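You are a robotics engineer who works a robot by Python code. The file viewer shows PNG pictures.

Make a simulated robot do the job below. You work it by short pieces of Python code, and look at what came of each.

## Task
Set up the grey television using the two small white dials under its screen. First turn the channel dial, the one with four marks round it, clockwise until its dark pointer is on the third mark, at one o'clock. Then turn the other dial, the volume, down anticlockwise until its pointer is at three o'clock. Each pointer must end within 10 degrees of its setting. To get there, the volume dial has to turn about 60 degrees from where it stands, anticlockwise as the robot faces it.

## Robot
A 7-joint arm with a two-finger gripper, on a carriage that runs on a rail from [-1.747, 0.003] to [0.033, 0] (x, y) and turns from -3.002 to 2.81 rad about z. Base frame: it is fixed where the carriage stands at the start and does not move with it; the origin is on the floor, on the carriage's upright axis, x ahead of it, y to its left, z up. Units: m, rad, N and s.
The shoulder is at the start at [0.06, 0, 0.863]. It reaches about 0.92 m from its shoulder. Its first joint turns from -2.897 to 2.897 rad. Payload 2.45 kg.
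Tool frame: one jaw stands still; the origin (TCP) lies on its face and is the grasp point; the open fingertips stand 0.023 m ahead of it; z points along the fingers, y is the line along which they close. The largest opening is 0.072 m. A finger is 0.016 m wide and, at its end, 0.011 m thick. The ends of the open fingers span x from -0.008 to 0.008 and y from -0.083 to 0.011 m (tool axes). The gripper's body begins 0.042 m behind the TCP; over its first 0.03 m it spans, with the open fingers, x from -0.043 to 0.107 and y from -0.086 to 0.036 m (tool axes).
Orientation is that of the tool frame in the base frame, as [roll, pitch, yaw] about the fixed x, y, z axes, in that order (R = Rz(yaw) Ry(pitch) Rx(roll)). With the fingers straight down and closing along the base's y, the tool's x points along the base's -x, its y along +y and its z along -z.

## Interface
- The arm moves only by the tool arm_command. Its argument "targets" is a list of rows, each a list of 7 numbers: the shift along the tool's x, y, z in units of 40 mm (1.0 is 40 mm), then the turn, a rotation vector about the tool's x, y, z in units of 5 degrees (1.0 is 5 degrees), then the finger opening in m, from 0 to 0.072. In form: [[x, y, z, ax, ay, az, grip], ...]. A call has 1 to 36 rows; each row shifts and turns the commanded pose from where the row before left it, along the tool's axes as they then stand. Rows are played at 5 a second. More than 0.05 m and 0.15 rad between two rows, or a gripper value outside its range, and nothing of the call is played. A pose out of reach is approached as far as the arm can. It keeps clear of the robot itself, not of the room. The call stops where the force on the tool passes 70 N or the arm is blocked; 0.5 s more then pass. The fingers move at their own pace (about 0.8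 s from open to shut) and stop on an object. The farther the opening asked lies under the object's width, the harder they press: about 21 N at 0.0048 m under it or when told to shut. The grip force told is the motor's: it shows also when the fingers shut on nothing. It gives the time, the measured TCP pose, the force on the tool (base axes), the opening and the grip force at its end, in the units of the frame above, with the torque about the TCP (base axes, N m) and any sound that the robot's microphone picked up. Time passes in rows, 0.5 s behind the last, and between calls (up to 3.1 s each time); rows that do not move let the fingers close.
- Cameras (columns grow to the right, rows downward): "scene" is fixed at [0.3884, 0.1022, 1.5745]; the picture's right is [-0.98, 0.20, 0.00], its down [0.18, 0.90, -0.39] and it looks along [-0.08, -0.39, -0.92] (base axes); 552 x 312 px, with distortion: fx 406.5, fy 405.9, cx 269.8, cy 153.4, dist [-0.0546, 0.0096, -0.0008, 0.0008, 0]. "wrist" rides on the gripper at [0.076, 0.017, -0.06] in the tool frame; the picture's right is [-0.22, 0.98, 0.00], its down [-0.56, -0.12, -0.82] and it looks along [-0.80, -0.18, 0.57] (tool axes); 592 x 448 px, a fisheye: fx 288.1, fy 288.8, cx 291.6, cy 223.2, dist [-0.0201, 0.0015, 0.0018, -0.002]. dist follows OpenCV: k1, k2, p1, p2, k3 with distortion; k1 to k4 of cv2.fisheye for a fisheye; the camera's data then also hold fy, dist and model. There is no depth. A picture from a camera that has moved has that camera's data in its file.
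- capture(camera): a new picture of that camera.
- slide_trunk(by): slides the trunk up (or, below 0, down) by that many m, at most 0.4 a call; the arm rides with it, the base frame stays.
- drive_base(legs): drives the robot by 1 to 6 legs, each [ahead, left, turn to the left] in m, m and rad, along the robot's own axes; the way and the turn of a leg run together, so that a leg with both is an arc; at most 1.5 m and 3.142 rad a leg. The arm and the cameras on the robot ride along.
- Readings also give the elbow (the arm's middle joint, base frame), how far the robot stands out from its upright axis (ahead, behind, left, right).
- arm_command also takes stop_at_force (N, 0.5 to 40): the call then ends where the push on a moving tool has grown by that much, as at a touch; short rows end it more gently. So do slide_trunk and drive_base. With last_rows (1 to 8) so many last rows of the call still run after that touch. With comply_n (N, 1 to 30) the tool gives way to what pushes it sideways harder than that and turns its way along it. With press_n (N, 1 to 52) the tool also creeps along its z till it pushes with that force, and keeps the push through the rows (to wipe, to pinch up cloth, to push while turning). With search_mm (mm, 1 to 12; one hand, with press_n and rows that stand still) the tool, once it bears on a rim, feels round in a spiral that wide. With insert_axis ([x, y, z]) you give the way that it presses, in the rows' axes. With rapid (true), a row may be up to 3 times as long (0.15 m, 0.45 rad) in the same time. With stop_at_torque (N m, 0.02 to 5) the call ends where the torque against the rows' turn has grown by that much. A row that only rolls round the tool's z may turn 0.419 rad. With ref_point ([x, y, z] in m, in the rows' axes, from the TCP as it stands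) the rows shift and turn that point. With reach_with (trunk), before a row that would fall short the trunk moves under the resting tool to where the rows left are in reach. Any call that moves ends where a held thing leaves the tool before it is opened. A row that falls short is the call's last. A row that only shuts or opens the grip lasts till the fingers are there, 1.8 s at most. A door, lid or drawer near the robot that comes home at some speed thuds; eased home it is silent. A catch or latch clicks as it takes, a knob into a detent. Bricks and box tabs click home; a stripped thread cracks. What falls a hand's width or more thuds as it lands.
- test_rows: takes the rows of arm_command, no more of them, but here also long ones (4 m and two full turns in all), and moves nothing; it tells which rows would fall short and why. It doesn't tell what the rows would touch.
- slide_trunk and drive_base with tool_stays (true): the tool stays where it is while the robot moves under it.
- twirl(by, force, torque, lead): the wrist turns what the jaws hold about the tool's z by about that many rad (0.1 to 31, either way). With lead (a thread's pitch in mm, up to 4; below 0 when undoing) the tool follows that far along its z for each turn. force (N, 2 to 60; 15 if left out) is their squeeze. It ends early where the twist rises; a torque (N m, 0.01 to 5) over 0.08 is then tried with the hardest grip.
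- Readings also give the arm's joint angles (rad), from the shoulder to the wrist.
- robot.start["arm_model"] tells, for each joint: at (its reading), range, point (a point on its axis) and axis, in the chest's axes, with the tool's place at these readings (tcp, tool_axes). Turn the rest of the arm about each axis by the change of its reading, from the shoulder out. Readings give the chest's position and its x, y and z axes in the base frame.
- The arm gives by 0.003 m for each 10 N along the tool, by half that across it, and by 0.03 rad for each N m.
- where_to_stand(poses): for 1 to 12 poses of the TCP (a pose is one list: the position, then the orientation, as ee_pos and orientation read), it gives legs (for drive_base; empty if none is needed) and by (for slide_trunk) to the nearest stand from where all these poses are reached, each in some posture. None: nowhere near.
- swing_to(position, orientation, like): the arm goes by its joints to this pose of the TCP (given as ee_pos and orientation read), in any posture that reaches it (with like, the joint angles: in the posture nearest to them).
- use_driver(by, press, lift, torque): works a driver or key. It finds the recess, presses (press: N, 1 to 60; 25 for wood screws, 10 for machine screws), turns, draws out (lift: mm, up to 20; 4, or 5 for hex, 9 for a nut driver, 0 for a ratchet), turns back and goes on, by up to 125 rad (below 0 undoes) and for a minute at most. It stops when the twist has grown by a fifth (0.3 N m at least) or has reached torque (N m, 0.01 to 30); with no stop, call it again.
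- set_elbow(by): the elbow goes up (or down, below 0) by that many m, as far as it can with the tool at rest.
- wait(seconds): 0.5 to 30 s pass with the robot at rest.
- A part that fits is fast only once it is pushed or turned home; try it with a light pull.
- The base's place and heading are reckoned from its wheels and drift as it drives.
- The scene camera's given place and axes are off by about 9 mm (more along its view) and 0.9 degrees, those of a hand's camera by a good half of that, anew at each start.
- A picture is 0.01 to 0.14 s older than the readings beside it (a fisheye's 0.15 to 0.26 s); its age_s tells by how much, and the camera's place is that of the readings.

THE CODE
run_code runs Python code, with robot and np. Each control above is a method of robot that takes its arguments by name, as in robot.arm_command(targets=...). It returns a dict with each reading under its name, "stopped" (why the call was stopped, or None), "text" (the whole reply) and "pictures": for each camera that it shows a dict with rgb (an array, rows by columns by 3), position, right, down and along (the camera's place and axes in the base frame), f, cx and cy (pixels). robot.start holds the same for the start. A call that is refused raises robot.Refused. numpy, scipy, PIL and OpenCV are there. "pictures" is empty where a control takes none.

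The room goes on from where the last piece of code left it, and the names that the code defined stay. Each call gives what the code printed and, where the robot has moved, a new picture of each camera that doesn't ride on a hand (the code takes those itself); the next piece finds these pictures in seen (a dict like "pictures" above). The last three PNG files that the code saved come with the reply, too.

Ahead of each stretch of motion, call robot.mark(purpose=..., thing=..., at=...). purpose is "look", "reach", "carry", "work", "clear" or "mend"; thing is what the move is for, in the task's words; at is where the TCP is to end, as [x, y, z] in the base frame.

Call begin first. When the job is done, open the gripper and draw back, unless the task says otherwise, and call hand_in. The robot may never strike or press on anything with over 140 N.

Request:
begin()

```text
The code runs in /workdir/runs/start0.
t: 0.0
ee_pos: [0.4087, -0.2416, 1.0683]
orientation: [-3.141, 0.0, -3.141]
force: [0.1, 0.5, 0.3]
moment: [-0.02, 0.0, 0.0]
opening: 0.0719
finger_force: 0.0
joint angles: [0.555, 0.148, -0.061, 1.569, -0.513, 1.71, -1.138]
elbow: [0.1423, -0.0527, 1.2601]
trunk travel left (down, up): [-0.346, 0.244]
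robot x, y, heading: [-0.0001, 0.0012, -0.003]
stands out: [0.471, 1.957, 0.219, 0.328]
chest position: [0.0006, -0.0008, 0.8628]
chest axes: [[1.0, 0.0, 0.0], [0.0, 1.0, 0.0], [0.0, 0.0, 1.0]]
at 0 s; pictures: scene
```

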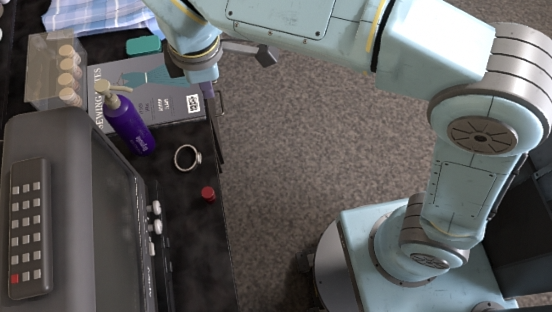

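```python
from PIL import Image
print({k:v for k,v in robot.start.items() if k not in('pictures','text')})
s=robot.capture(camera='scene'); w=robot.capture(camera='wrist')
print(s['text']);print(w['text'])
S=s['pictures']['scene'];W=w['pictures']['wrist']
print({k:v for k,v in S.items() if k!='rgb'});print({k:v for k,v in W.items() if k!='rgb'})
Image.fromarray(S['rgb']).resize((1656,936),Image.LANCZOS).save('s.png')
Image.fromarray(S['rgb'][160:290,100:230]).resize((1040,1040),Image.BICUBIC).save('s2.png')
Image.fromarray(W['rgb']).resize((1184,896),Image.LANCZOS).save('w.png')
```

```text
{'stopped': None, 't': 0.0, 'ee_pos': [0.4087, -0.2416, 1.0683], 'orientation': [-3.141, 0.0, -3.141], 'force': [0.1, 0.5, 0.3], 'moment': [-0.02, 0.0, 0.0], 'opening': 0.0719, 'finger_force': 0.0, 'joint angles': [0.555, 0.148, -0.061, 1.569, -0.513, 1.71, -1.138], 'elbow': [0.1423, -0.0527, 1.2601], 'trunk travel left (down, up)': [-0.346, 0.244], 'robot x, y, heading': [-0.0001, 0.0012, -0.003], 'stands out': [0.471, 1.957, 0.219, 0.328], 'chest position': [0.0006, -0.0008, 0.8628], 'chest axes': [[1.0, 0.0, 0.0], [0.0, 1.0, 0.0], [0.0, 0.0, 1.0]], 'arm_model': {'at': [0.55414, 0.14853, -0.06144, 1.56853, -0.5133, 1.71077, -1.1383], 'range': [[-2.86234, 2.86234], [-1.46608, 2.05949], [-2.56563, 2.56563], [0.03491, 2.56563], [-2.86234, 2.86234], [-2.86234, 2.86234], [-3.00197, 3.00197]], 'point': [[0.06, 0.0, -0.1684], [0.06, 0.0, 0.0], [0.0753, -0.0095, 0.1204], [0.142, -0.0535, 0.3958], [0.2305, -0.1157, 0.4185], [0.4084, -0.2418, 0.3865], [0.4084, -0.2418, 0.3165]], 'axis': [[0.0, 0.0, -1.0], [0.5262, 0.8503, 0.0], [0.1259, -0.0779, 0.989], [0.5769, 0.8168, -0.0091], [0.8073, -0.5719, -0.1454], [0.7863, 0.3626, -0.5003], [0.0, -0.0002, -1.0]], 'slides': [False, False, False, False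, False, False, False], 'tcp': [0.4084, -0.2418, 0.2049], 'tool_axes': [[-1.0, 0.0002, 0.0], [0.0002, 1.0, -0.0002], [0.0, -0.0002, -1.0]]}}
taken
taken
{'position': array([0.3884, 0.1022, 1.5745]), 'right': array([-0.9798,  0.1998,  0.    ]), 'down': array([ 0.1836,  0.9002, -0.3949]), 'along': array([-0.0789, -0.387 , -0.9187]), 'f': 406.5, 'cx': 269.8, 'cy': 153.4, 'fy': 405.9, 'dist': array([-0.0546,  0.0096, -0.0008,  0.0008,  0.    ]), 'model': 'radial', 'age_s': 0.112}
{'position': array([ 0.331 , -0.2251,  1.1291]), 'right': array([ 2.185e-01,  9.758e-01, -2.000e-04]), 'down': array([ 0.5587, -0.1249,  0.82  ]), 'along': array([ 0.8001, -0.1793, -0.5724]), 'f': 288.1, 'cx': 291.6, 'cy': 223.2, 'fy': 288.8, 'dist': array([-0.0201,  0.0015,  0.0018, -0.002 ]), 'model': 'fisheye', 'age_s': 0.187}
at 0 s; pictures: s.png, s2.png, w.png
```

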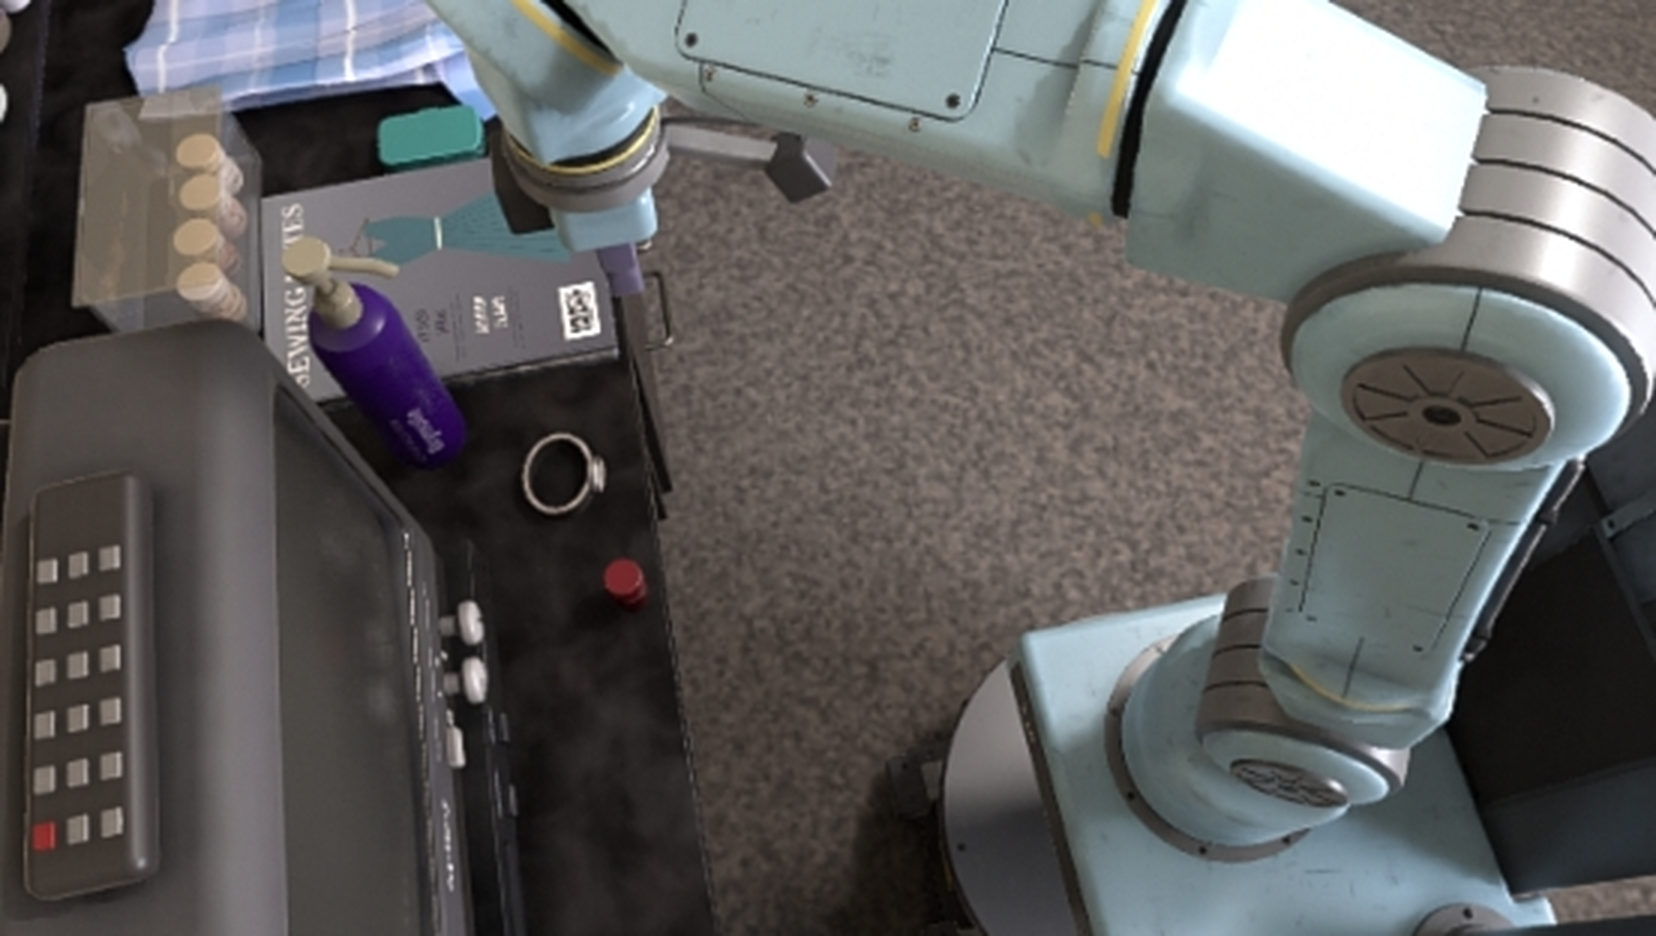

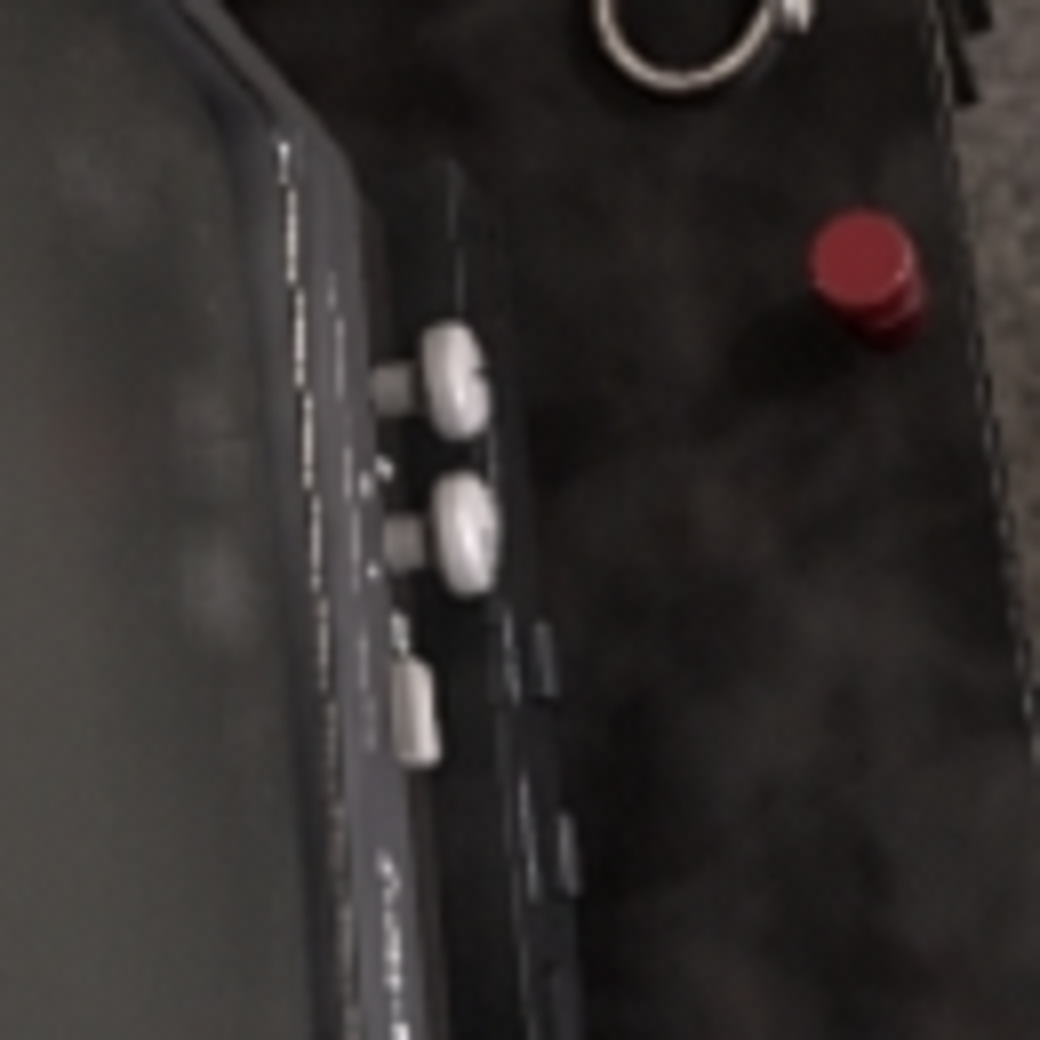

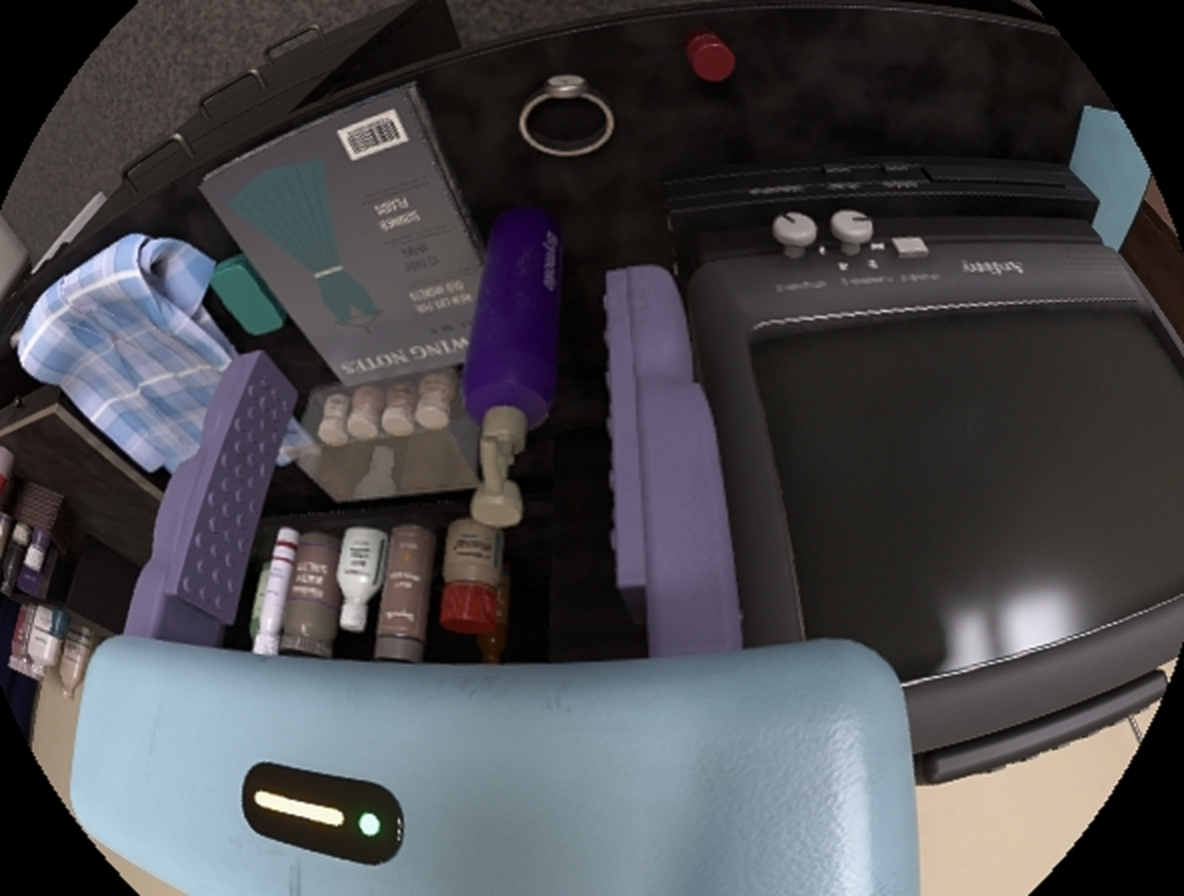

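```python
import cv2
from scipy.spatial.transform import Rotation as Ro
def K(c): return np.array([[c['f'],0,c['cx']],[0,c['fy'],c['cy']],[0,0,1.]])
def Rc(c): return np.array([c['right'],c['down'],c['along']]).T
def ray(c,uv):
    p=np.array(uv,float).reshape(1,1,2)
    if c['model']=='fisheye': n=cv2.fisheye.undistortPoints(p,K(c),np.array(c['dist'])[:4])[0,0]
    else: n=cv2.undistortPoints(p,K(c),np.array(c['dist']))[0,0]
    d=Rc(c)@np.array([n[0],n[1],1]); return np.array(c['position']),d/np.linalg.norm(d)
def proj(c,P):
    P=np.atleast_2d(np.array(P,float)); q=(P-c['position'])@Rc(c)
    if c['model']=='fisheye':
        r=np.hypot(q[:,0],q[:,1]); th=np.arctan2(r,q[:,2]); k=c['dist']
        td=th*(1+k[0]*th**2+k[1]*th**4+k[2]*th**6+k[3]*th**8)
        return np.c_[c['cx']+c['f']*td*q[:,0]/np.maximum(r,1e-9),c['cy']+c['fy']*td*q[:,1]/np.maximum(r,1e-9)]
    return cv2.projectPoints(q,np.zeros(3),np.zeros(3),K(c),np.array(c['dist']))[0][:,0]
def tri(*obs):
    A=np.zeros((3,3));b=np.zeros(3);rs=[ray(c,uv) for c,uv in obs]
    for o,d in rs:
        M=np.eye(3)-np.outer(d,d);A+=M;b+=M@o
    P=np.linalg.solve(A,b)
    return P,[float(np.linalg.norm(np.cross(P-o,d))) for o,d in rs]
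def crop(c,x0,y0,x1,y1,k,name):
    Image.fromarray(c['rgb'][y0:y1,x0:x1]).resize(((x1-x0)*k,(y1-y0)*k),Image.BICUBIC).save(name)
np.set_printoptions(precision=4,suppress=True)
def s3(u,v): return ((u+.5)/3-.5,(v+.5)/3-.5)
def s8(u,v): return (100+(u+.5)/8-.5,160+(v+.5)/8-.5)
def w2(u,v): return ((u+.5)/2-.5,(v+.5)/2-.5)
for n,a,b in [('vol',s8(455,380),w2(794,230)),('chan',s8(466,534),w2(852,226)),('btn',s8(425,712),w2(910,245)),('red',s8(862,258),w2(714,62)),('pump',s3(306,255),w2(498,507)),('watch',s3(598,473),w2(567,84)),('book',s3(619,355),w2(415,83)),('scr corner',s8(283,148),w2(755,326))]:
    print(n,*tri((S,a),(W,b)))
crop(W,365,80,485,160,10,'w2.png')
```

```text
vol [ 0.5518 -0.1407  0.8306] [0.00672163456681273, 0.006721634566812762]
chan [ 0.5509 -0.102   0.834 ] [0.007744338257805392, 0.007744338257805299]
btn [ 0.5621 -0.0612  0.8431] [0.007392684967839697, 0.007392684967839786]
red [ 0.4559 -0.1728  0.7715] [0.008449798319161926, 0.008449798319161827]
pump [ 0.6    -0.3373  0.9721] [0.002103958095102191, 0.0021039580951022277]
watch [ 0.4677 -0.2703  0.731 ] [0.00788941800844098, 0.007889418008440965]
book [ 0.4422 -0.3851  0.6977] [0.006807043105141901, 0.006807043105141801]
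scr corner [ 0.5718 -0.1807  0.8925] [0.006232789440192859, 0.006232789440192849]
at 0 s; pictures: w2.png
```

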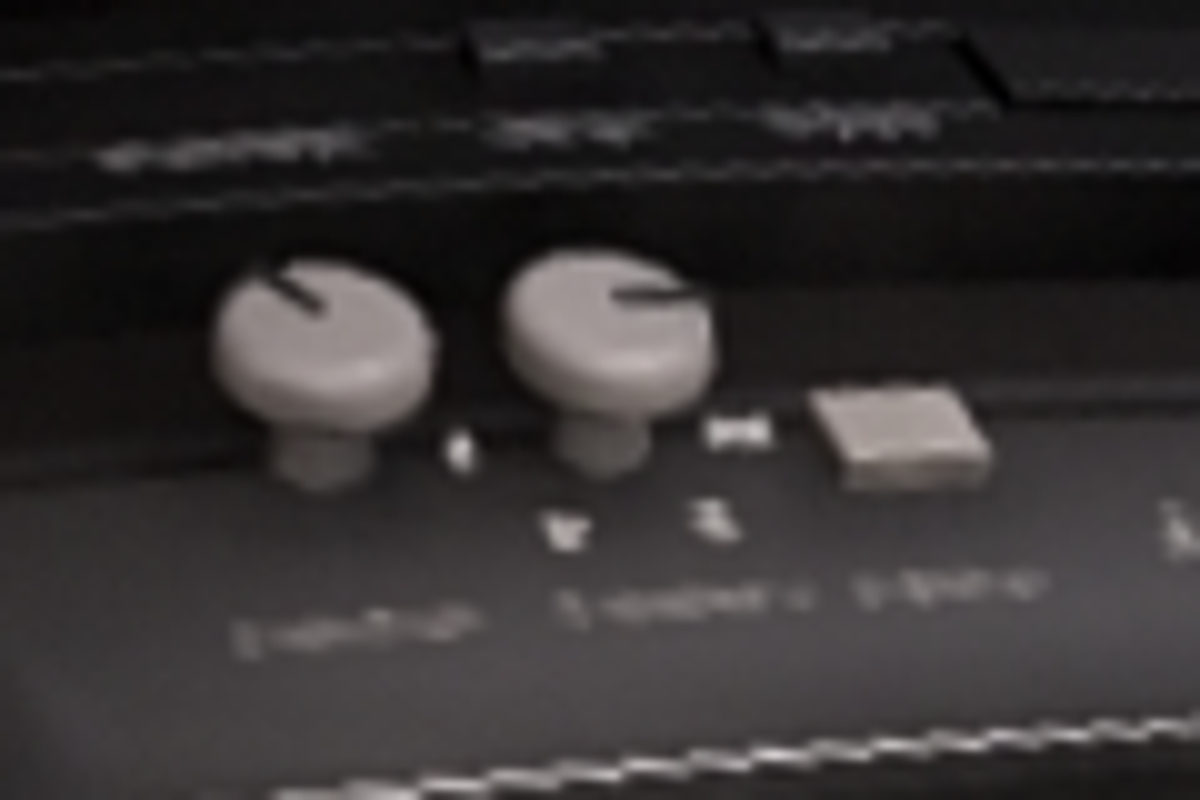

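```python
from scipy.optimize import least_squares
AM=robot.start['arm_model']; q0=np.array(AM['at']); lim=np.array(AM['range'])
def fk(q,chest=np.array([0.0006,-0.0008,0.8628])):
    R=np.eye(3);t=np.zeros(3);pts=[]
    for i in range(7):
        p=np.array(AM['point'][i]);a=np.array(AM['axis'][i]);a=a/np.linalg.norm(a)
        pts.append(R@p+t+chest)
        Ri=Ro.from_rotvec(a*(q[i]-q0[i])).as_matrix()
        t=R@(p-Ri@p)+t;R=R@Ri
    return R@np.array(AM['tcp'])+t+chest,R@np.array(AM['tool_axes']).T,np.array(pts)
def pose(r): return np.array(r['ee_pos']),Ro.from_euler('xyz',r['orientation']).as_matrix()
def rpy(R): return Ro.from_matrix(R).as_euler('xyz').tolist()
P0,R0=pose(robot.start)
# wrist cam in the tool frame
Wt=dict(W); Wt['position']=R0.T@(W['position']-P0)
for k in('right','down','along'): Wt[k]=R0.T@W[k]
print(Wt['position'])
def onplane(c,uv,n,d):
    o,v=ray(c,uv);n=np.array(n,float);return o+v*(d-n@o)/(n@v)
for uv in [(110,638),(500,662),(860,640),(900,680)]: print(uv,onplane(Wt,w2(*uv),[0,0,1],-0.042))
for p in [[.008,0,.023],[-.008,0,.023],[.008,.011,.023],[.008,-.072,.023],[-.008,-.072,.023],[.008,-.083,.023]]: print(p,proj(Wt,p)*2+.5)
# table height from red cap's foot
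for z in(.70,.71,.72,.73,.74): print(z,onplane(S,s8(880,303),[0,0,1],z),onplane(W,w2(704,48),[0,0,1],z))
print(onplane(S,s8(862,258),[0,0,1],.7715),onplane(W,w2(714,62),[0,0,1],.7715))
# TV heading
for c,a,b in[(S,s8(283,148),s8(347,1000)),(W,w2(755,326),w2(1135,299))]:
    A=onplane(c,a,[0,0,1],.8925);B=onplane(c,b,[0,0,1],.8925);print(A,B,np.degrees(np.arctan2(-(B-A)[0],(B-A)[1])))
def RB(al,yaw=0,tilt=0):
    # tool z along +x, camera to the right, raised by al degrees
    b=np.array([[0,-1,0],[0,0,-1],[1,0,0.]]).T
    return Ro.from_euler('z',yaw,degrees=True).as_matrix()@Ro.from_euler('y',tilt,degrees=True).as_matrix()@Ro.from_euler('x',-al,degrees=True).as_matrix()@b
print(RB(30))
for nm,als in(('B',(45,-30)),('A',(150,210))):
    ps=[[x,-.12,.83]+rpy(RB(a)) for x in(.44,.54) for a in als]
    print(nm,robot.where_to_stand(poses=ps)['text'])
crop(S,140,0,300,120,8,'s2.png')
```

```text
[ 0.0777  0.0165 -0.0608]
(110, 638) [-0.0033 -0.122  -0.042 ]
(500, 662) [ 0.003  -0.0122 -0.042 ]
(860, 640) [-0.0045  0.0388 -0.042 ]
(900, 680) [-0.0543  0.0604 -0.042 ]
[0.008, 0, 0.023] [[579.0965 300.3192]]
[-0.008, 0, 0.023] [[596.2842 356.9505]]
[0.008, 0.011, 0.023] [[636.3851 291.0613]]
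[0.008, -0.072, 0.023] [[278.3409 366.5887]]
[-0.008, -0.072, 0.023] [[313.2778 407.9239]]
[0.008, -0.083, 0.023] [[246.3372 375.5189]]
0.7 [ 0.4672 -0.1877  0.7   ] [ 0.4587 -0.1646  0.7   ]
0.71 [ 0.4663 -0.1844  0.71  ] [ 0.4558 -0.166   0.71  ]
0.72 [ 0.4654 -0.1811  0.72  ] [ 0.4528 -0.1674  0.72  ]
0.73 [ 0.4645 -0.1777  0.73  ] [ 0.4498 -0.1688  0.73  ]
0.74 [ 0.4636 -0.1744  0.74  ] [ 0.4468 -0.1702  0.74  ]
[ 0.4636 -0.1769  0.7715] [ 0.4478 -0.1697  0.7715]
[ 0.5763 -0.1861  0.8925] [0.5777 0.0009 0.8925] -0.42823760550124423
[ 0.5654 -0.1771  0.8925] [0.5666 0.1317 0.8925] -0.2210417935400167
[[ 0.     0.     1.   ]
 [-0.866 -0.5    0.   ]
 [ 0.5   -0.866  0.   ]]
B legs: [[-0.0732, 0.0001, 0.0]]
by: 0.0
A legs: [[-0.0732, 0.0001, 0.0]]
by: 0.0
at 0 s; pictures: scene, s2.png
```

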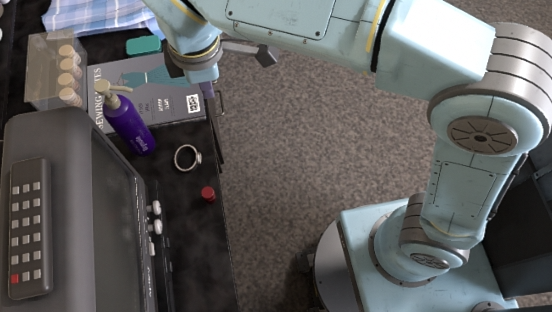

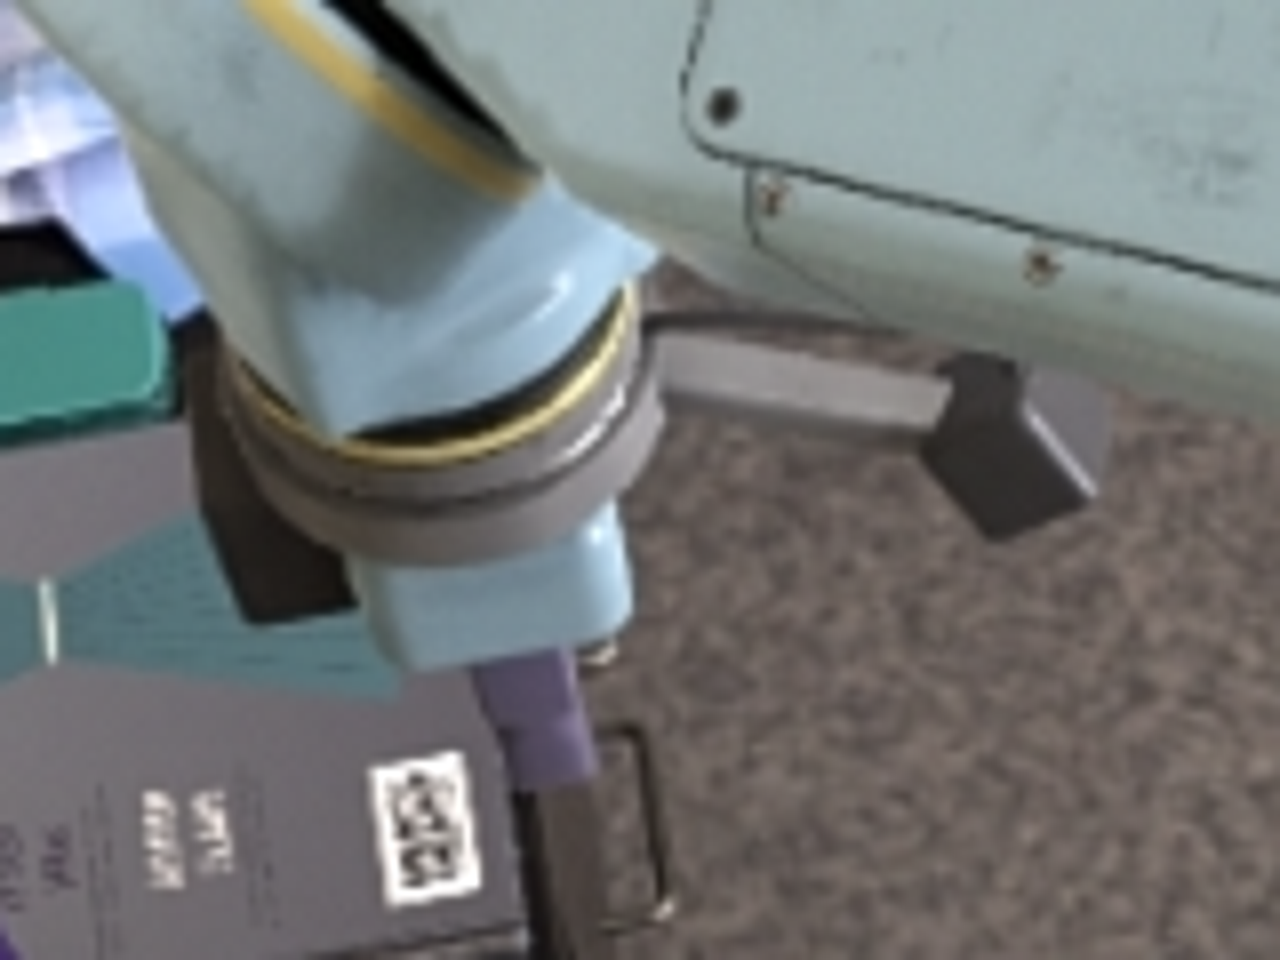

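```python
crop(W,280,120,400,340,5,'w1.png');crop(W,50,160,170,340,6,'w2.png')
def ik(P,R,qi,chest):
    def f(q):
        p,r,_=fk(q,chest);return np.r_[(p-P)*10,Ro.from_matrix(r.T@R).as_rotvec()*2,(q-qi)*0.01]
    s=least_squares(f,np.clip(qi,lim[:,0]+1e-3,lim[:,1]-1e-3),bounds=(lim[:,0],lim[:,1]));return s.x,np.linalg.norm(s.fun[:6])
from scipy.spatial.transform import Slerp
for dx,dz in((0,0),(-.1,0),(-.15,0),(-.2,0),(0,.2)):
  ch=np.array([.0006+dx,-.0008,.8628+dz])
  for al in(40,):
    q=q0.copy();Pa=P0+[dx,0,dz];Pb=np.array([.42,-.10,.85]);sl=Slerp([0,1],Ro.from_matrix([R0,RB(al)]))
    for t in np.linspace(0,1,15): q,e=ik(Pa+(Pb-Pa)*t,sl(t).as_matrix(),q,ch)
    print(dx,dz,al,q,round(e,3),fk(q,ch)[2][3])
    q,e=ik(np.array([.54,-.11,.82]),RB(-30),q,ch);print('    ',q,round(e,3),fk(q,ch)[2][3])
```

```text
0 0 40 [ 1.6215  2.0595  1.8277  2.5656 -2.8623  0.9335 -1.735 ] 0.761 [ 0.0791 -0.3652  0.6808]
     [ 1.4125  2.0595  1.8796  2.3935 -2.8623  1.0526 -0.6107] 0.529 [ 0.154  -0.3544  0.6825]
-0.1 0 40 [ 1.381   2.0595  1.9834  2.4705 -2.8623  1.1946 -1.8675] 0.509 [ 0.064  -0.3533  0.6858]
     [ 1.183   2.0595  1.9512  2.092  -2.8623  0.9383 -0.6573] 0.494 [ 0.1315 -0.3254  0.6848]
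-0.15 0 40 [ 1.2753  2.0595  2.      2.3229 -2.8623  1.126  -1.8947] 0.511 [ 0.0504 -0.3407  0.6863]
     [ 1.066   2.0595  2.002   1.9293 -2.8623  0.8739 -0.6851] 0.455 [ 0.118  -0.3043  0.6864]
-0.2 0 40 [ 1.1681  2.0595  2.0284  2.1702 -2.8623  1.0569 -1.9229] 0.496 [ 0.0357 -0.3244  0.6872]
     [ 0.9428  2.0595  2.0685  1.7549 -2.8623  0.8036 -0.7209] 0.401 [ 0.1034 -0.278   0.6884]
0 0.2 40 [-0.9086  2.0595 -0.7962  2.529  -2.8623  2.0838  1.782 ] 0.33 [0.2948 0.2551 0.8486]
     [-0.8212  2.0595 -1.0263  2.1845 -2.8623  1.7608  3.002 ] 0.288 [0.3224 0.2324 0.8547]
at 0 s; pictures: w1.png, w2.png
```

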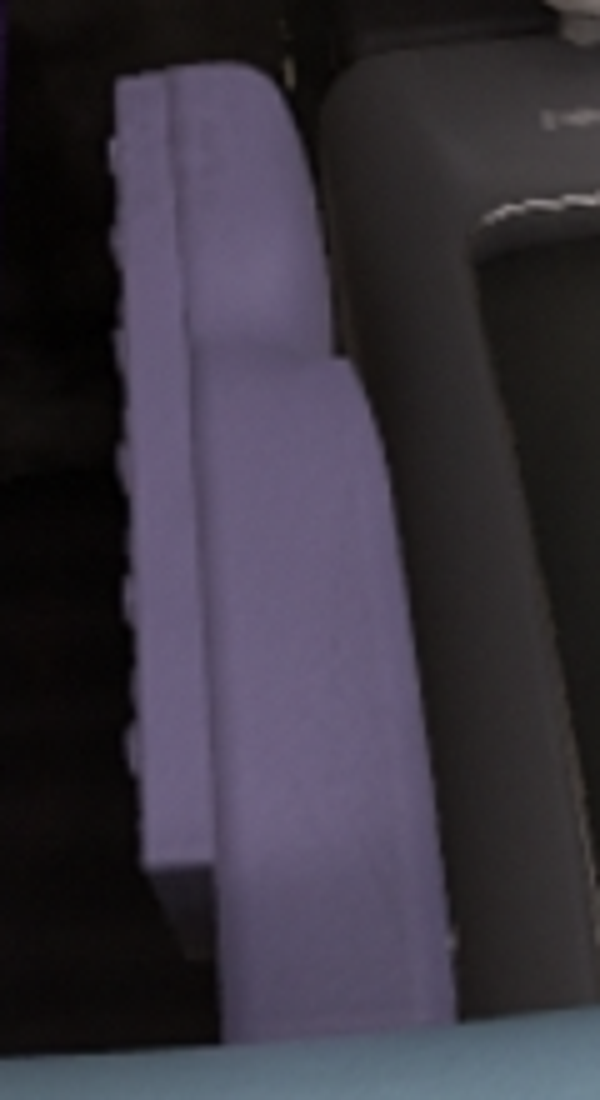

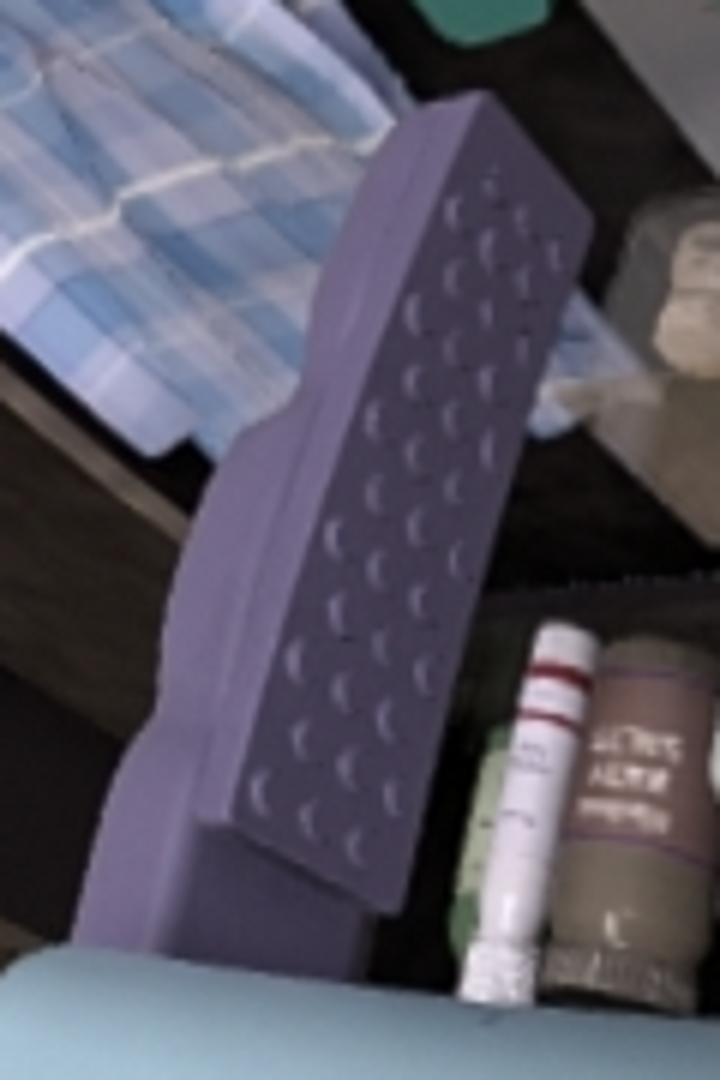

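```python
def cp(x0,y0,k,u,v): return (x0+(u+.5)/k-.5,y0+(v+.5)/k-.5)
fobs=np.array([cp(280,120,5,116,77),cp(280,120,5,143,864),cp(280,120,5,186,957),cp(50,160,6,487,89),cp(50,160,6,596,222),cp(50,160,6,229,826),cp(50,160,6,402,915)])
def fpts(zr,g=.0719,zt=.023,h=.008): return np.array([[h,0,zt],[h,0,zr],[-h,0,zr],[h,-g,zt],[-h,-g,zt],[h,-g,zr],[-h,-g,zr]])
def adj(c,x):
    d=dict(c);R=Rc(c);d['position']=np.array(c['position'])+R@x[:3];R2=R@Ro.from_rotvec(x[3:6]).as_matrix()
    d['right'],d['down'],d['along']=R2.T;return d
def f(x): return np.r_[((proj(adj(Wt,x),fpts(x[6]))-fobs)/.5).ravel(),x[:3]/.006,x[3:6]/.01]
s=least_squares(f,np.r_[np.zeros(6),-.023]);print(s.x,s.fun);xw=s.x.copy();print(adj(Wt,xw)['position'])
def f(x): return np.r_[((proj(adj(Wt,x),fpts(x[6]))-fobs)/.5).ravel(),x[:3]/.06,x[3:6]/.1]
s=least_squares(f,np.r_[np.zeros(6),-.023]);print(s.x,s.fun);print(adj(Wt,s.x)['position'])
rng=np.random.default_rng(0)
for dx,dz in((0,0),(-.1,0),(-.2,0),(0,.2)):
  ch=np.array([.0006+dx,-.0008,.8628+dz]);print(dx,dz);out=[]
  for i in range(25):
    qi=q0+rng.normal(size=7)*[.5,.5,.5,.3,2,1.5,2]
    q,e=ik(np.array([.44,-.1,.84]),RB(40),qi,ch)
    if e<.01: out.append((np.abs(q-q0).sum(),q,fk(q,ch)[2][3]))
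  for o in sorted(out,key=lambda o:o[0])[:5]: print('  ',o[1],o[2])
```

```text
[-0.0054  0.0003  0.0141 -0.0121  0.0129 -0.004  -0.0305] [-1.7778  0.4771 -0.0954 -0.6974  0.9829  1.748  -1.4704 -1.5855  1.3027
  0.9177 -0.9127 -2.1822  2.1996  1.2988 -0.8944  0.0451  2.3486 -1.214
  1.2877 -0.4025]
[ 0.0674  0.0087 -0.053 ]
[-0.0055  0.      0.014  -0.0143  0.0146 -0.0043 -0.0305] [-1.8204  0.659   0.1249 -0.4746  0.9327  1.6118 -1.776  -1.7328  0.9886
  0.692  -0.7362 -2.1402  2.2967  1.1303 -0.0919  0.0007  0.2337 -0.1432
  0.1461 -0.043 ]
[ 0.0677  0.0086 -0.0528]
0 0
-0.1 0
   [0.4045 0.6479 0.0984 2.4932 2.2154 1.8802 0.217 ] [ 0.2152 -0.1057  1.1635]
   [ 0.304   0.6458 -0.0211  2.4932  2.2037  1.9131  0.2688] [ 0.2226 -0.0838  1.1639]
   [ 0.2487  0.6475 -0.0868  2.4932  2.1981  1.9307  0.2976] [ 0.2266 -0.0718  1.1635]
   [ 0.2047  0.6506 -0.1391  2.4932  2.1938  1.9449  0.3205] [ 0.2298 -0.0621  1.1628]
   [ 0.4973  0.6565  0.2093  2.4933  0.2577 -1.85   -1.8024] [ 0.2082 -0.1262  1.1615]
-0.2 0
   [0.3561 0.7172 0.1408 2.1841 2.4239 1.5614 0.3851] [ 0.1393 -0.0987  1.1438]
   [0.3522 0.7168 0.1358 2.1841 2.4236 1.5623 0.3881] [ 0.1396 -0.0978  1.1439]
   [ 0.2272  0.7121 -0.0219  2.1842  2.4172  1.5946  0.4737] [ 0.1471 -0.0679  1.1451]
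   [ 0.1581  0.7149 -0.1085  2.1843  0.2347 -1.6118 -1.6602] [ 0.1511 -0.0513  1.1444]
   [0.5768 0.7603 0.4238 2.1841 2.4431 1.4991 0.2218] [ 0.1249 -0.154   1.1329]
0 0.2
   [ 0.6572  1.3767  0.161   2.4954  1.1296  2.8623 -1.0061] [ 0.3855 -0.2437  1.104 ]
   [ 0.6572  1.3767  0.1611  2.4954  1.1296  2.8623 -1.0061] [ 0.3855 -0.2437  1.104 ]
   [ 0.6572  1.3768  0.1611  2.4954  1.1296  2.8623 -1.0062] [ 0.3855 -0.2437  1.104 ]
   [ 0.6795  1.3803  0.1795  2.4954  1.1808  2.7943 -0.9647] [ 0.3805 -0.2504  1.1027]
   [ 0.7379  1.3921  0.2281  2.4954  1.2748  2.6545 -0.8977] [ 0.3669 -0.2676  1.0982]
at 0 s; pictures: none, as the robot has not moved
```

```python
def w10(u,v): return cp(365,80,10,u,v)
corr={'vol':(s8(455,380),w10(324,344)),'chan':(s8(466,534),w10(610,333)),'btn':(s8(432,712),w10(900,425)),'red':(s8(862,258),w2(714,62)),'pump':(s3(306,255),w2(498,507)),
'book':(s3(619,349),w2(414,84)),'scr':(s8(283,148),w2(755,326)),'m9':(s8(401,634),w10(738,430)),'m11':(s8(373,571),w10(714,521)),'m1':(s8(365,485),w10(565,530)),'watch':(s3(558,473),w2(566,122)),'green':(s3(430,135),w2(249,296))}
names=list(corr)
X0=np.array([tri((S,corr[n][0]),(W,corr[n][1]))[0] for n in names])
sg=np.array([.009,.009,.018,.016,.016,.016])
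ftipS=[(P0+R0@np.array([0,.009,.023]),cp(140,0,8,557,783))]
def f(x):
    cs=adj(S,x[:6]);cw=adj(W,x[6:12]);X=x[13:].reshape(-1,3)
    r=[((proj(cs,X)-[corr[n][0] for n in names])/.7).ravel(),((proj(cw,X)-[corr[n][1] for n in names])/.7).ravel(),
       ((proj(adj(Wt,x[6:12]),fpts(x[12]))-fobs)/.8).ravel(),x[:6]/sg,x[6:12]/(sg*.6),((proj(cs,ftipS[0][0])-ftipS[0][1])/1.5).ravel(),
       [(X[0,2]-X[1,2])/.0005,(X[1,2]-X[7,2])/.0005,(X[8,2]-X[9,2])/.0005]]
    return np.concatenate(r)
s=least_squares(f,np.r_[np.zeros(6),xw,X0.ravel()],loss='soft_l1');print(s.x[:13],s.cost)
for n,X in zip(names,s.x[13:].reshape(-1,3)):print(n,X)
xs=s.x[:6];xw=s.x[6:13];Wc=adj(Wt,xw);print(Wc['position'])
for uv in [(110,638),(300,655),(500,662),(700,655),(840,640),(880,652)]: print(uv,onplane(Wc,w2(*uv),[0,0,1],-0.042))
Sc=adj(S,xs)
for uv,z in[((410,668),-.042),((630,625),-.042),((250,622),-.045),((195,480),-.075),((190,330),-.075),((1000,542),-.06),((1098,492),-.07),((1105,400),-.07)]: print(uv,R0.T@(onplane(Sc,cp(140,0,8,*uv),[0,0,1],P0[2]-z)-P0))
def RT(al,tau): return RB(al)@Ro.from_euler('x',tau,degrees=True).as_matrix()
print(RT(180,12))
for dx in(-.16,-.22):
  ch=np.array([.0006+dx,-.0008,.8628])
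  for qi in([.4,.7,.2,2.2,.25,-1.6,1],[.65,.75,.5,2.2,.25,-1.6,1],[.85,.85,.8,2.2,.25,-1.6,1],[.2,.7,0,2.2,2.4,1.6,-2.9]):
    q,e=ik(np.array([.44,-.09,.84]),RT(235,12),np.array(qi),ch);print(dx,q,round(e,3),fk(q,ch)[2][3])
    for al,y in((240,-.09),(120,-.115),(120,-.155)):
        q,e=ik(np.array([.535,y,.835]),RT(al,12),q,ch);print('     ',q,round(e,3),fk(q,ch)[2][3])
```

```text
[ 0.0029 -0.0041  0.0157 -0.0004 -0.0006 -0.0056 -0.0049  0.0005  0.0145
 -0.0096  0.0069 -0.0039 -0.0304] 9.009574570591568
vol [ 0.5478 -0.147   0.8373]
chan [ 0.5489 -0.1096  0.8374]
btn [ 0.559  -0.0699  0.8457]
red [ 0.4573 -0.1786  0.7772]
pump [ 0.5898 -0.3319  0.9791]
book [ 0.4382 -0.3669  0.7501]
scr [ 0.5665 -0.1855  0.8983]
m9 [ 0.5654 -0.0897  0.8374]
m11 [ 0.5656 -0.1001  0.8553]
m1 [ 0.5656 -0.1202  0.8553]
watch [ 0.4967 -0.2779  0.7444]
green [ 0.566  -0.5975  0.7499]
[ 0.0669  0.0091 -0.0529]
(110, 638) [ 0.0165 -0.0754 -0.042 ]
(300, 655) [ 0.0217 -0.0295 -0.042 ]
(500, 662) [ 0.0215 -0.0079 -0.042 ]
(700, 655) [ 0.02    0.0086 -0.042 ]
(840, 640) [ 0.0186  0.0207 -0.042 ]
(880, 652) [ 0.0098  0.0269 -0.042 ]
(410, 668) [-0.0185  0.026  -0.042 ]
(630, 625) [ 0.0181  0.0249 -0.042 ]
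(250, 622) [-0.043   0.0139 -0.045 ]
(195, 480) [-0.0444  0.0072 -0.075 ]
(190, 330) [-0.0426 -0.0223 -0.075 ]
(1000, 542) [ 0.0788  0.0332 -0.06  ]
(1098, 492) [ 0.0945  0.0338 -0.07  ]
(1105, 400) [ 0.0992  0.0165 -0.07  ]
[[ 0.      0.2079  0.9781]
 [ 1.     -0.      0.    ]
 [ 0.      0.9781 -0.2079]]
-0.16 [ 0.3237  0.6253  0.201   2.3294  0.4607 -1.4928  0.9106] 0.0 [ 0.1571 -0.0788  1.17  ]
      [ 0.2378  0.7403  0.1522  2.0128  0.4295 -1.2711  0.7355] 0.0 [ 0.1952 -0.0662  1.137 ]
      [ 1.1202  1.3858  1.3728  1.9424  0.1139 -0.7149  1.5275] 0.0 [ 0.1087 -0.3449  0.9301]
      [ 1.1803  1.3975  1.3781  1.8918  0.046  -0.5905  1.5064] 0.0 [ 0.088  -0.3574  0.9256]
-0.16 [ 0.5195  0.6648  0.4449  2.3294  0.4811 -1.4997  0.7572] 0.0 [ 0.1498 -0.1243  1.161 ]
      [ 0.4111  0.7732  0.3857  2.0128  0.4476 -1.2863  0.5721] 0.0 [ 0.1895 -0.111   1.1286]
      [ 1.1364  1.4943  1.4753  1.9424  0.2369 -0.7134  1.2957] 0.0 [ 0.1056 -0.3522  0.8902]
      [ 1.1944  1.4923  1.471   1.8918  0.1928 -0.5862  1.2649] 0.0 [ 0.0849 -0.3634  0.8908]
-0.16 [ 0.6807  0.7283  0.6541  2.3293  0.501  -1.5095  0.6089] 0.0 [ 0.1429 -0.167   1.1455]
      [ 0.5523  0.8265  0.5836  2.0128  0.4627 -1.3023  0.4225] 0.0 [ 0.1843 -0.1508  1.1143]
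      [ 1.1412  1.5811  1.5551  1.9424  0.3358 -0.7259  1.1179] 0.0 [ 0.1044 -0.3539  0.858 ]
      [ 1.1992  1.5679  1.5431  1.8917  0.3105 -0.597   1.0799] 0.0 [ 0.0836 -0.3651  0.8629]
-0.16 [ 0.1463  0.6158 -0.0167  2.3294  2.7212  1.4896 -2.9655] 0.0 [ 0.1634 -0.0402  1.172 ]
      [ 0.1157  0.7344 -0.01    2.0128  2.8569  1.2622 -2.9964] 0.0 [ 0.199  -0.0359  1.1384]
      [ 1.1127  1.3521  1.3394  1.9424  2.846   0.7193 -1.9118] 0.0 [ 0.1101 -0.3414  0.9423]
      [ 1.1754  1.3744  1.3544  1.8917  2.8482  0.5945 -1.8791] 0.0 [ 0.089  -0.3553  0.934 ]
-0.22 [ 0.2805  0.6842  0.1837  2.133   0.4256 -1.3255  0.839 ] 0.0 [ 0.1171 -0.0732  1.1536]
      [ 0.1967  0.8194  0.126   1.7913  0.3977 -1.1017  0.6692] 0.0 [ 0.1579 -0.0591  1.1122]
      [ 1.0097  1.4411  1.4042  1.7222  0.1418 -0.5918  1.3972] 0.0 [ 0.0872 -0.3222  0.909 ]
      [ 1.0607  1.4494  1.4078  1.6719  0.0892 -0.4766  1.3729] 0.0 [ 0.0706 -0.3347  0.9058]
-0.22 [ 0.4613  0.7206  0.4194  2.133   0.4479 -1.337   0.6799] 0.0 [ 0.1109 -0.1177  1.1447]
      [ 0.3519  0.8474  0.3519  1.7913  0.4177 -1.1203  0.4985] 0.0 [ 0.1531 -0.1015  1.1046]
      [ 1.0199  1.525   1.4966  1.7222  0.2569 -0.5975  1.1884] 0.0 [ 0.0854 -0.3264  0.8786]
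      [ 1.0694  1.5194  1.4883  1.6718  0.2252 -0.4801  1.1585] 0.0 [ 0.069  -0.3381  0.8805]
-0.22 [ 0.6107  0.7792  0.6226  2.133   0.4687 -1.351   0.5292] 0.0 [ 0.1052 -0.1588  1.1298]
      [ 0.4794  0.8944  0.5454  1.7913  0.4334 -1.1393  0.3448] 0.0 [ 0.1488 -0.1387  1.0914]
      [ 1.0224  1.5953  1.5729  1.7222  0.3508 -0.6124  1.0218] 0.0 [ 0.0848 -0.3272  0.853 ]
      [ 1.0723  1.5784  1.555   1.6718  0.3364 -0.4933  0.9869] 0.0 [ 0.0683 -0.339   0.8591]
-0.22 [ 0.1422  0.676   0.006   2.133   2.8103  1.3194 -2.9275] 0.0 [ 0.1216 -0.0408  1.1555]
      [-0.4163  0.9948 -0.8021  1.7914  2.8623  1.0592 -2.2638] 0.001 [0.1764 0.1176 1.0616]
      [ 0.1408  0.8523 -0.2015  1.7221  2.2573  1.2055 -0.4189] 0.0 [ 0.1665 -0.0547  1.1018]
      [ 0.2066  0.8731 -0.2127  1.6717  2.1716  1.2182 -0.3638] 0.0 [ 0.1669 -0.0775  1.0949]
at 0 s; pictures: none, as the robot has not moved
```

```python
im=S['rgb'][20:100,145:215].astype(float);Image.fromarray((255*(im/255)**.5).astype('uint8')).resize((840,960),Image.BICUBIC).save('s2.png')
Cc=np.array([.549,-.1096,.8374]);Cv=np.array([.549,-.147,.8374]);RED=np.array([.4573,-.1786,.7772])
Rp=RT(203,5);Pp=Cc-Rp@np.array([0,-.0185,.017+.10]);print(Pp,rpy(Rp))
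ch=np.array([.0006-.16,-.0008,.8628])
for qi in([.52,.66,.44,2.33,.48,-1.5,1.3],[.45,.66,.3,2.33,2.5,1.5,-2.5]):
    qp,e=ik(Pp,Rp,np.array(qi),ch);print(qp,e)
    for t in np.linspace(0,1,9):
        p,r,pts=fk(q0+(qp-q0)*t,ch);print('  ',p,r[:,2],pts[5])
```

```text
[ 0.4341 -0.0984  0.8638] [1.6580627893946134, 0.40142572795869547, 1.5707963267948966]
[ 0.6091  0.6128  0.4383  2.3355  0.215  -1.4299  1.3808] 3.334258851351615e-05
   [ 0.249  -0.2426  1.0677] [ 0.     -0.0002 -1.    ] [ 0.249  -0.2426  1.2493]
   [ 0.2937 -0.2574  1.0137] [ 0.1042 -0.1209 -0.9872] [ 0.2748 -0.2355  1.1929]
   [ 0.3393 -0.259   0.965 ] [ 0.2565 -0.1949 -0.9467] [ 0.2928 -0.2237  1.137 ]
   [ 0.3813 -0.2482  0.924 ] [ 0.4307 -0.2236 -0.8743] [ 0.303  -0.2076  1.0828]
   [ 0.4154 -0.2273  0.8923] [ 0.6033 -0.2164 -0.7676] [ 0.3058 -0.1881  1.0317]
   [ 0.4388 -0.1995  0.8708] [ 0.7559 -0.1856 -0.6278] [ 0.3016 -0.1658  0.9848]
   [ 0.45   -0.1676  0.8596] [ 0.8762 -0.142  -0.4605] [ 0.2908 -0.1418  0.9432]
   [ 0.4482 -0.1335  0.8577] [ 0.9572 -0.0914 -0.2745] [ 0.2744 -0.1169  0.9075]
   [ 0.4341 -0.0984  0.8638] [ 0.9962 -0.0341 -0.0802] [ 0.2531 -0.0922  0.8783]
[ 0.4818  0.5859  0.279   2.3354  2.5131  1.453  -2.4924] 8.247694820438502e-06
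   [ 0.249  -0.2426  1.0677] [ 0.     -0.0002 -1.    ] [ 0.249  -0.2426  1.2493]
   [ 0.2919 -0.1701  1.0258] [ 0.1004  0.3576 -0.9284] [ 0.2737 -0.2351  1.1944]
   [ 0.3284 -0.1053  1.0065] [ 0.2049  0.6474 -0.7341] [ 0.2912 -0.2229  1.1398]
   [ 0.362  -0.058   1.0016] [ 0.3339  0.8179 -0.4685] [ 0.3014 -0.2065  1.0866]
   [ 0.3943 -0.0332  0.9999] [ 0.4945  0.846  -0.1994] [ 0.3045 -0.1868  1.0361]
   [ 0.4232 -0.0306  0.9904] [0.675  0.7378 0.0068] [ 0.3006 -0.1646  0.9891]
   [ 0.4439 -0.0457  0.9652] [0.8455 0.5242 0.1018] [ 0.2904 -0.1409  0.9467]
   [ 0.4496 -0.0709  0.9218] [0.9657 0.2507 0.0674] [ 0.2743 -0.1164  0.9096]
   [ 0.4341 -0.0984  0.8638] [ 0.9962 -0.0341 -0.0802] [ 0.2531 -0.0922  0.8783]
at 0 s; pictures: s2.png
```

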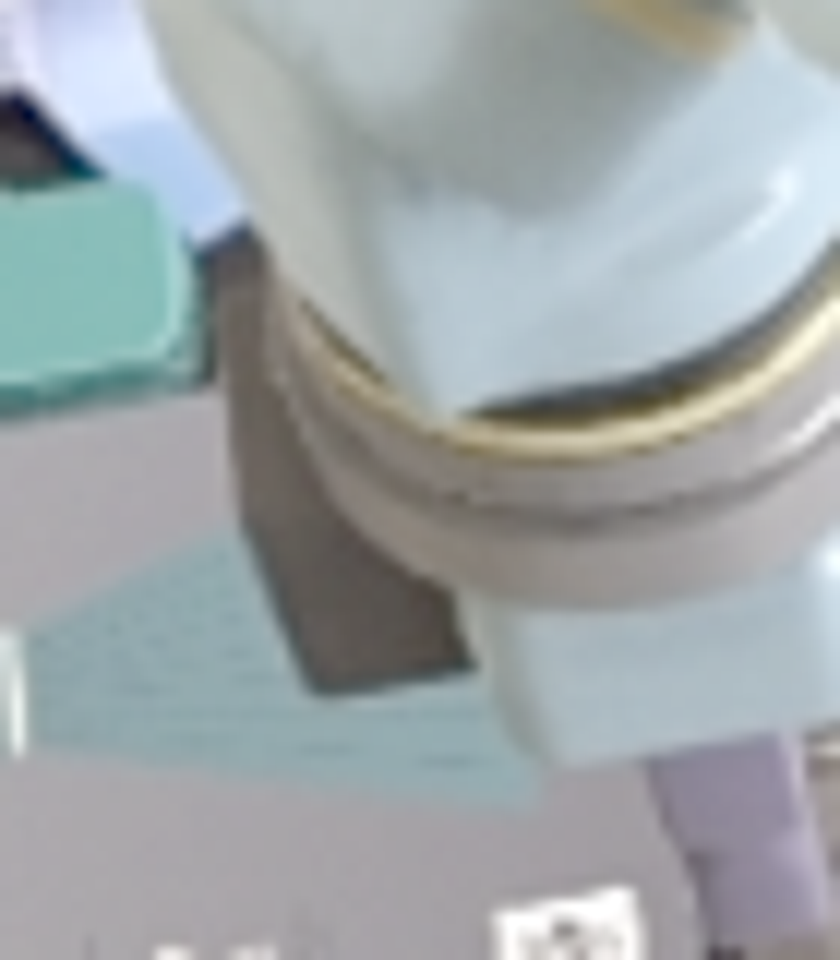

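```python
def box(x,y,z,st=.004):
    g=[np.linspace(a,b,max(2,int((b-a)/st)+2)) for a,b in(x,y,z)];return np.array(np.meshgrid(*g)).reshape(3,-1).T
def hand(g):
    fl=box((-.036,.036),(-.036,.036),(-.14,-.08));fl=fl[np.hypot(fl[:,0],fl[:,1])<.037]
    return np.vstack([box((-.008,.008),(0,.011),(-.042,.023)),box((-.008,.008),(-g-.011,-g),(-.042,.023)),box((-.022,.022),(-.086,.028),(-.09,-.042)),box((-.043,-.02),(-.04,.015),(-.085,-.042)),box((.062,.107),(0,.036),(-.09,-.042)),box((.02,.07),(-.005,.025),(-.095,-.06)),fl])
def redclr(p,r,g):
    H=hand(g)@r.T+p;d=np.maximum(np.hypot(H[:,0]-RED[0],H[:,1]-RED[1])-.014,0);return float(np.hypot(d,np.maximum(H[:,2]-RED[2],0)).min()),float(H[:,2].min()),float(H[:,0].max())
Pp=np.array([.43,-.096,.895]);qp,e=ik(Pp,Rp,np.array([.56,.56,.38,2.33,.2,-1.4,1.4]),ch);print(qp,e)
cl=np.array([redclr(*fk(q0+(qp-q0)*t,ch)[:2],.072) for t in np.linspace(0,1,30)]);print(cl.min(0),cl.max(0))
assert cl[:,0].min()>.03
robot.mark(purpose='reach',thing='channel dial',at=Pp.tolist())
r=robot.drive_base(legs=[[-.16,0,0]]);print(r['text'])
r=robot.swing_to(position=Pp.tolist(),orientation=rpy(Rp),like=qp.tolist());print(r['text'])
W1=robot.capture(camera='wrist')['pictures']['wrist'];r1=r
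Image.fromarray(W1['rgb']).resize((1184,896),Image.LANCZOS).save('w.png')
print(proj(adj(W1,xw),[Cc,Cv,RED]))
```

```text
[ 0.569   0.5101  0.389   2.3414  0.1891 -1.3448  1.4233] 7.595076693720565e-06
[0.036  0.8109 0.292 ] [0.33   1.0447 0.4709]
t: 1.6
ee_pos: [0.2494, -0.2415, 1.0687]
orientation: [-3.141, 0.0, 3.14]
force: [-0.3, -0.5, 0.1]
moment: [0.02, -0.03, 0.0]
opening: 0.0719
finger_force: 0.1
joint angles: [0.555, 0.148, -0.061, 1.569, -0.513, 1.71, -1.138]
elbow: [-0.0173, -0.0541, 1.2584]
trunk travel left (down, up): [-0.346, 0.244]
robot x, y, heading: [-0.1555, 0.0004, -0.001]
stands out: [0.471, 1.799, 0.219, 0.328]
chest position: [-0.1572, -0.0, 0.8627]
chest axes: [[1.0, -0.0018, 0.0001], [0.0018, 1.0, 0.0], [-0.0001, 0.0, 1.0]]
t: 7.5
ee_pos: [0.4286, -0.0964, 0.8952]
orientation: [1.66, 0.402, 1.573]
force: [-0.6, -0.4, -0.2]
moment: [0.01, -0.02, 0.0]
opening: 0.0719
finger_force: 0.1
joint angles: [0.578, 0.51, 0.396, 2.346, 0.185, -1.346, 1.421]
elbow: [0.1025, -0.1122, 1.1995]
trunk travel left (down, up): [-0.346, 0.244]
robot x, y, heading: [-0.1593, 0.0011, -0.004]
stands out: [0.612, 1.798, 0.218, 0.218]
chest position: [-0.1577, -0.0, 0.8625]
chest axes: [[1.0, -0.0017, 0.0], [0.0017, 1.0, 0.0], [0.0, 0.0, 1.0]]
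[[222.3543  53.3219]
 [219.9094  99.5171]
 [100.028  214.7778]]
at 7 s; pictures: scene, w.png
```

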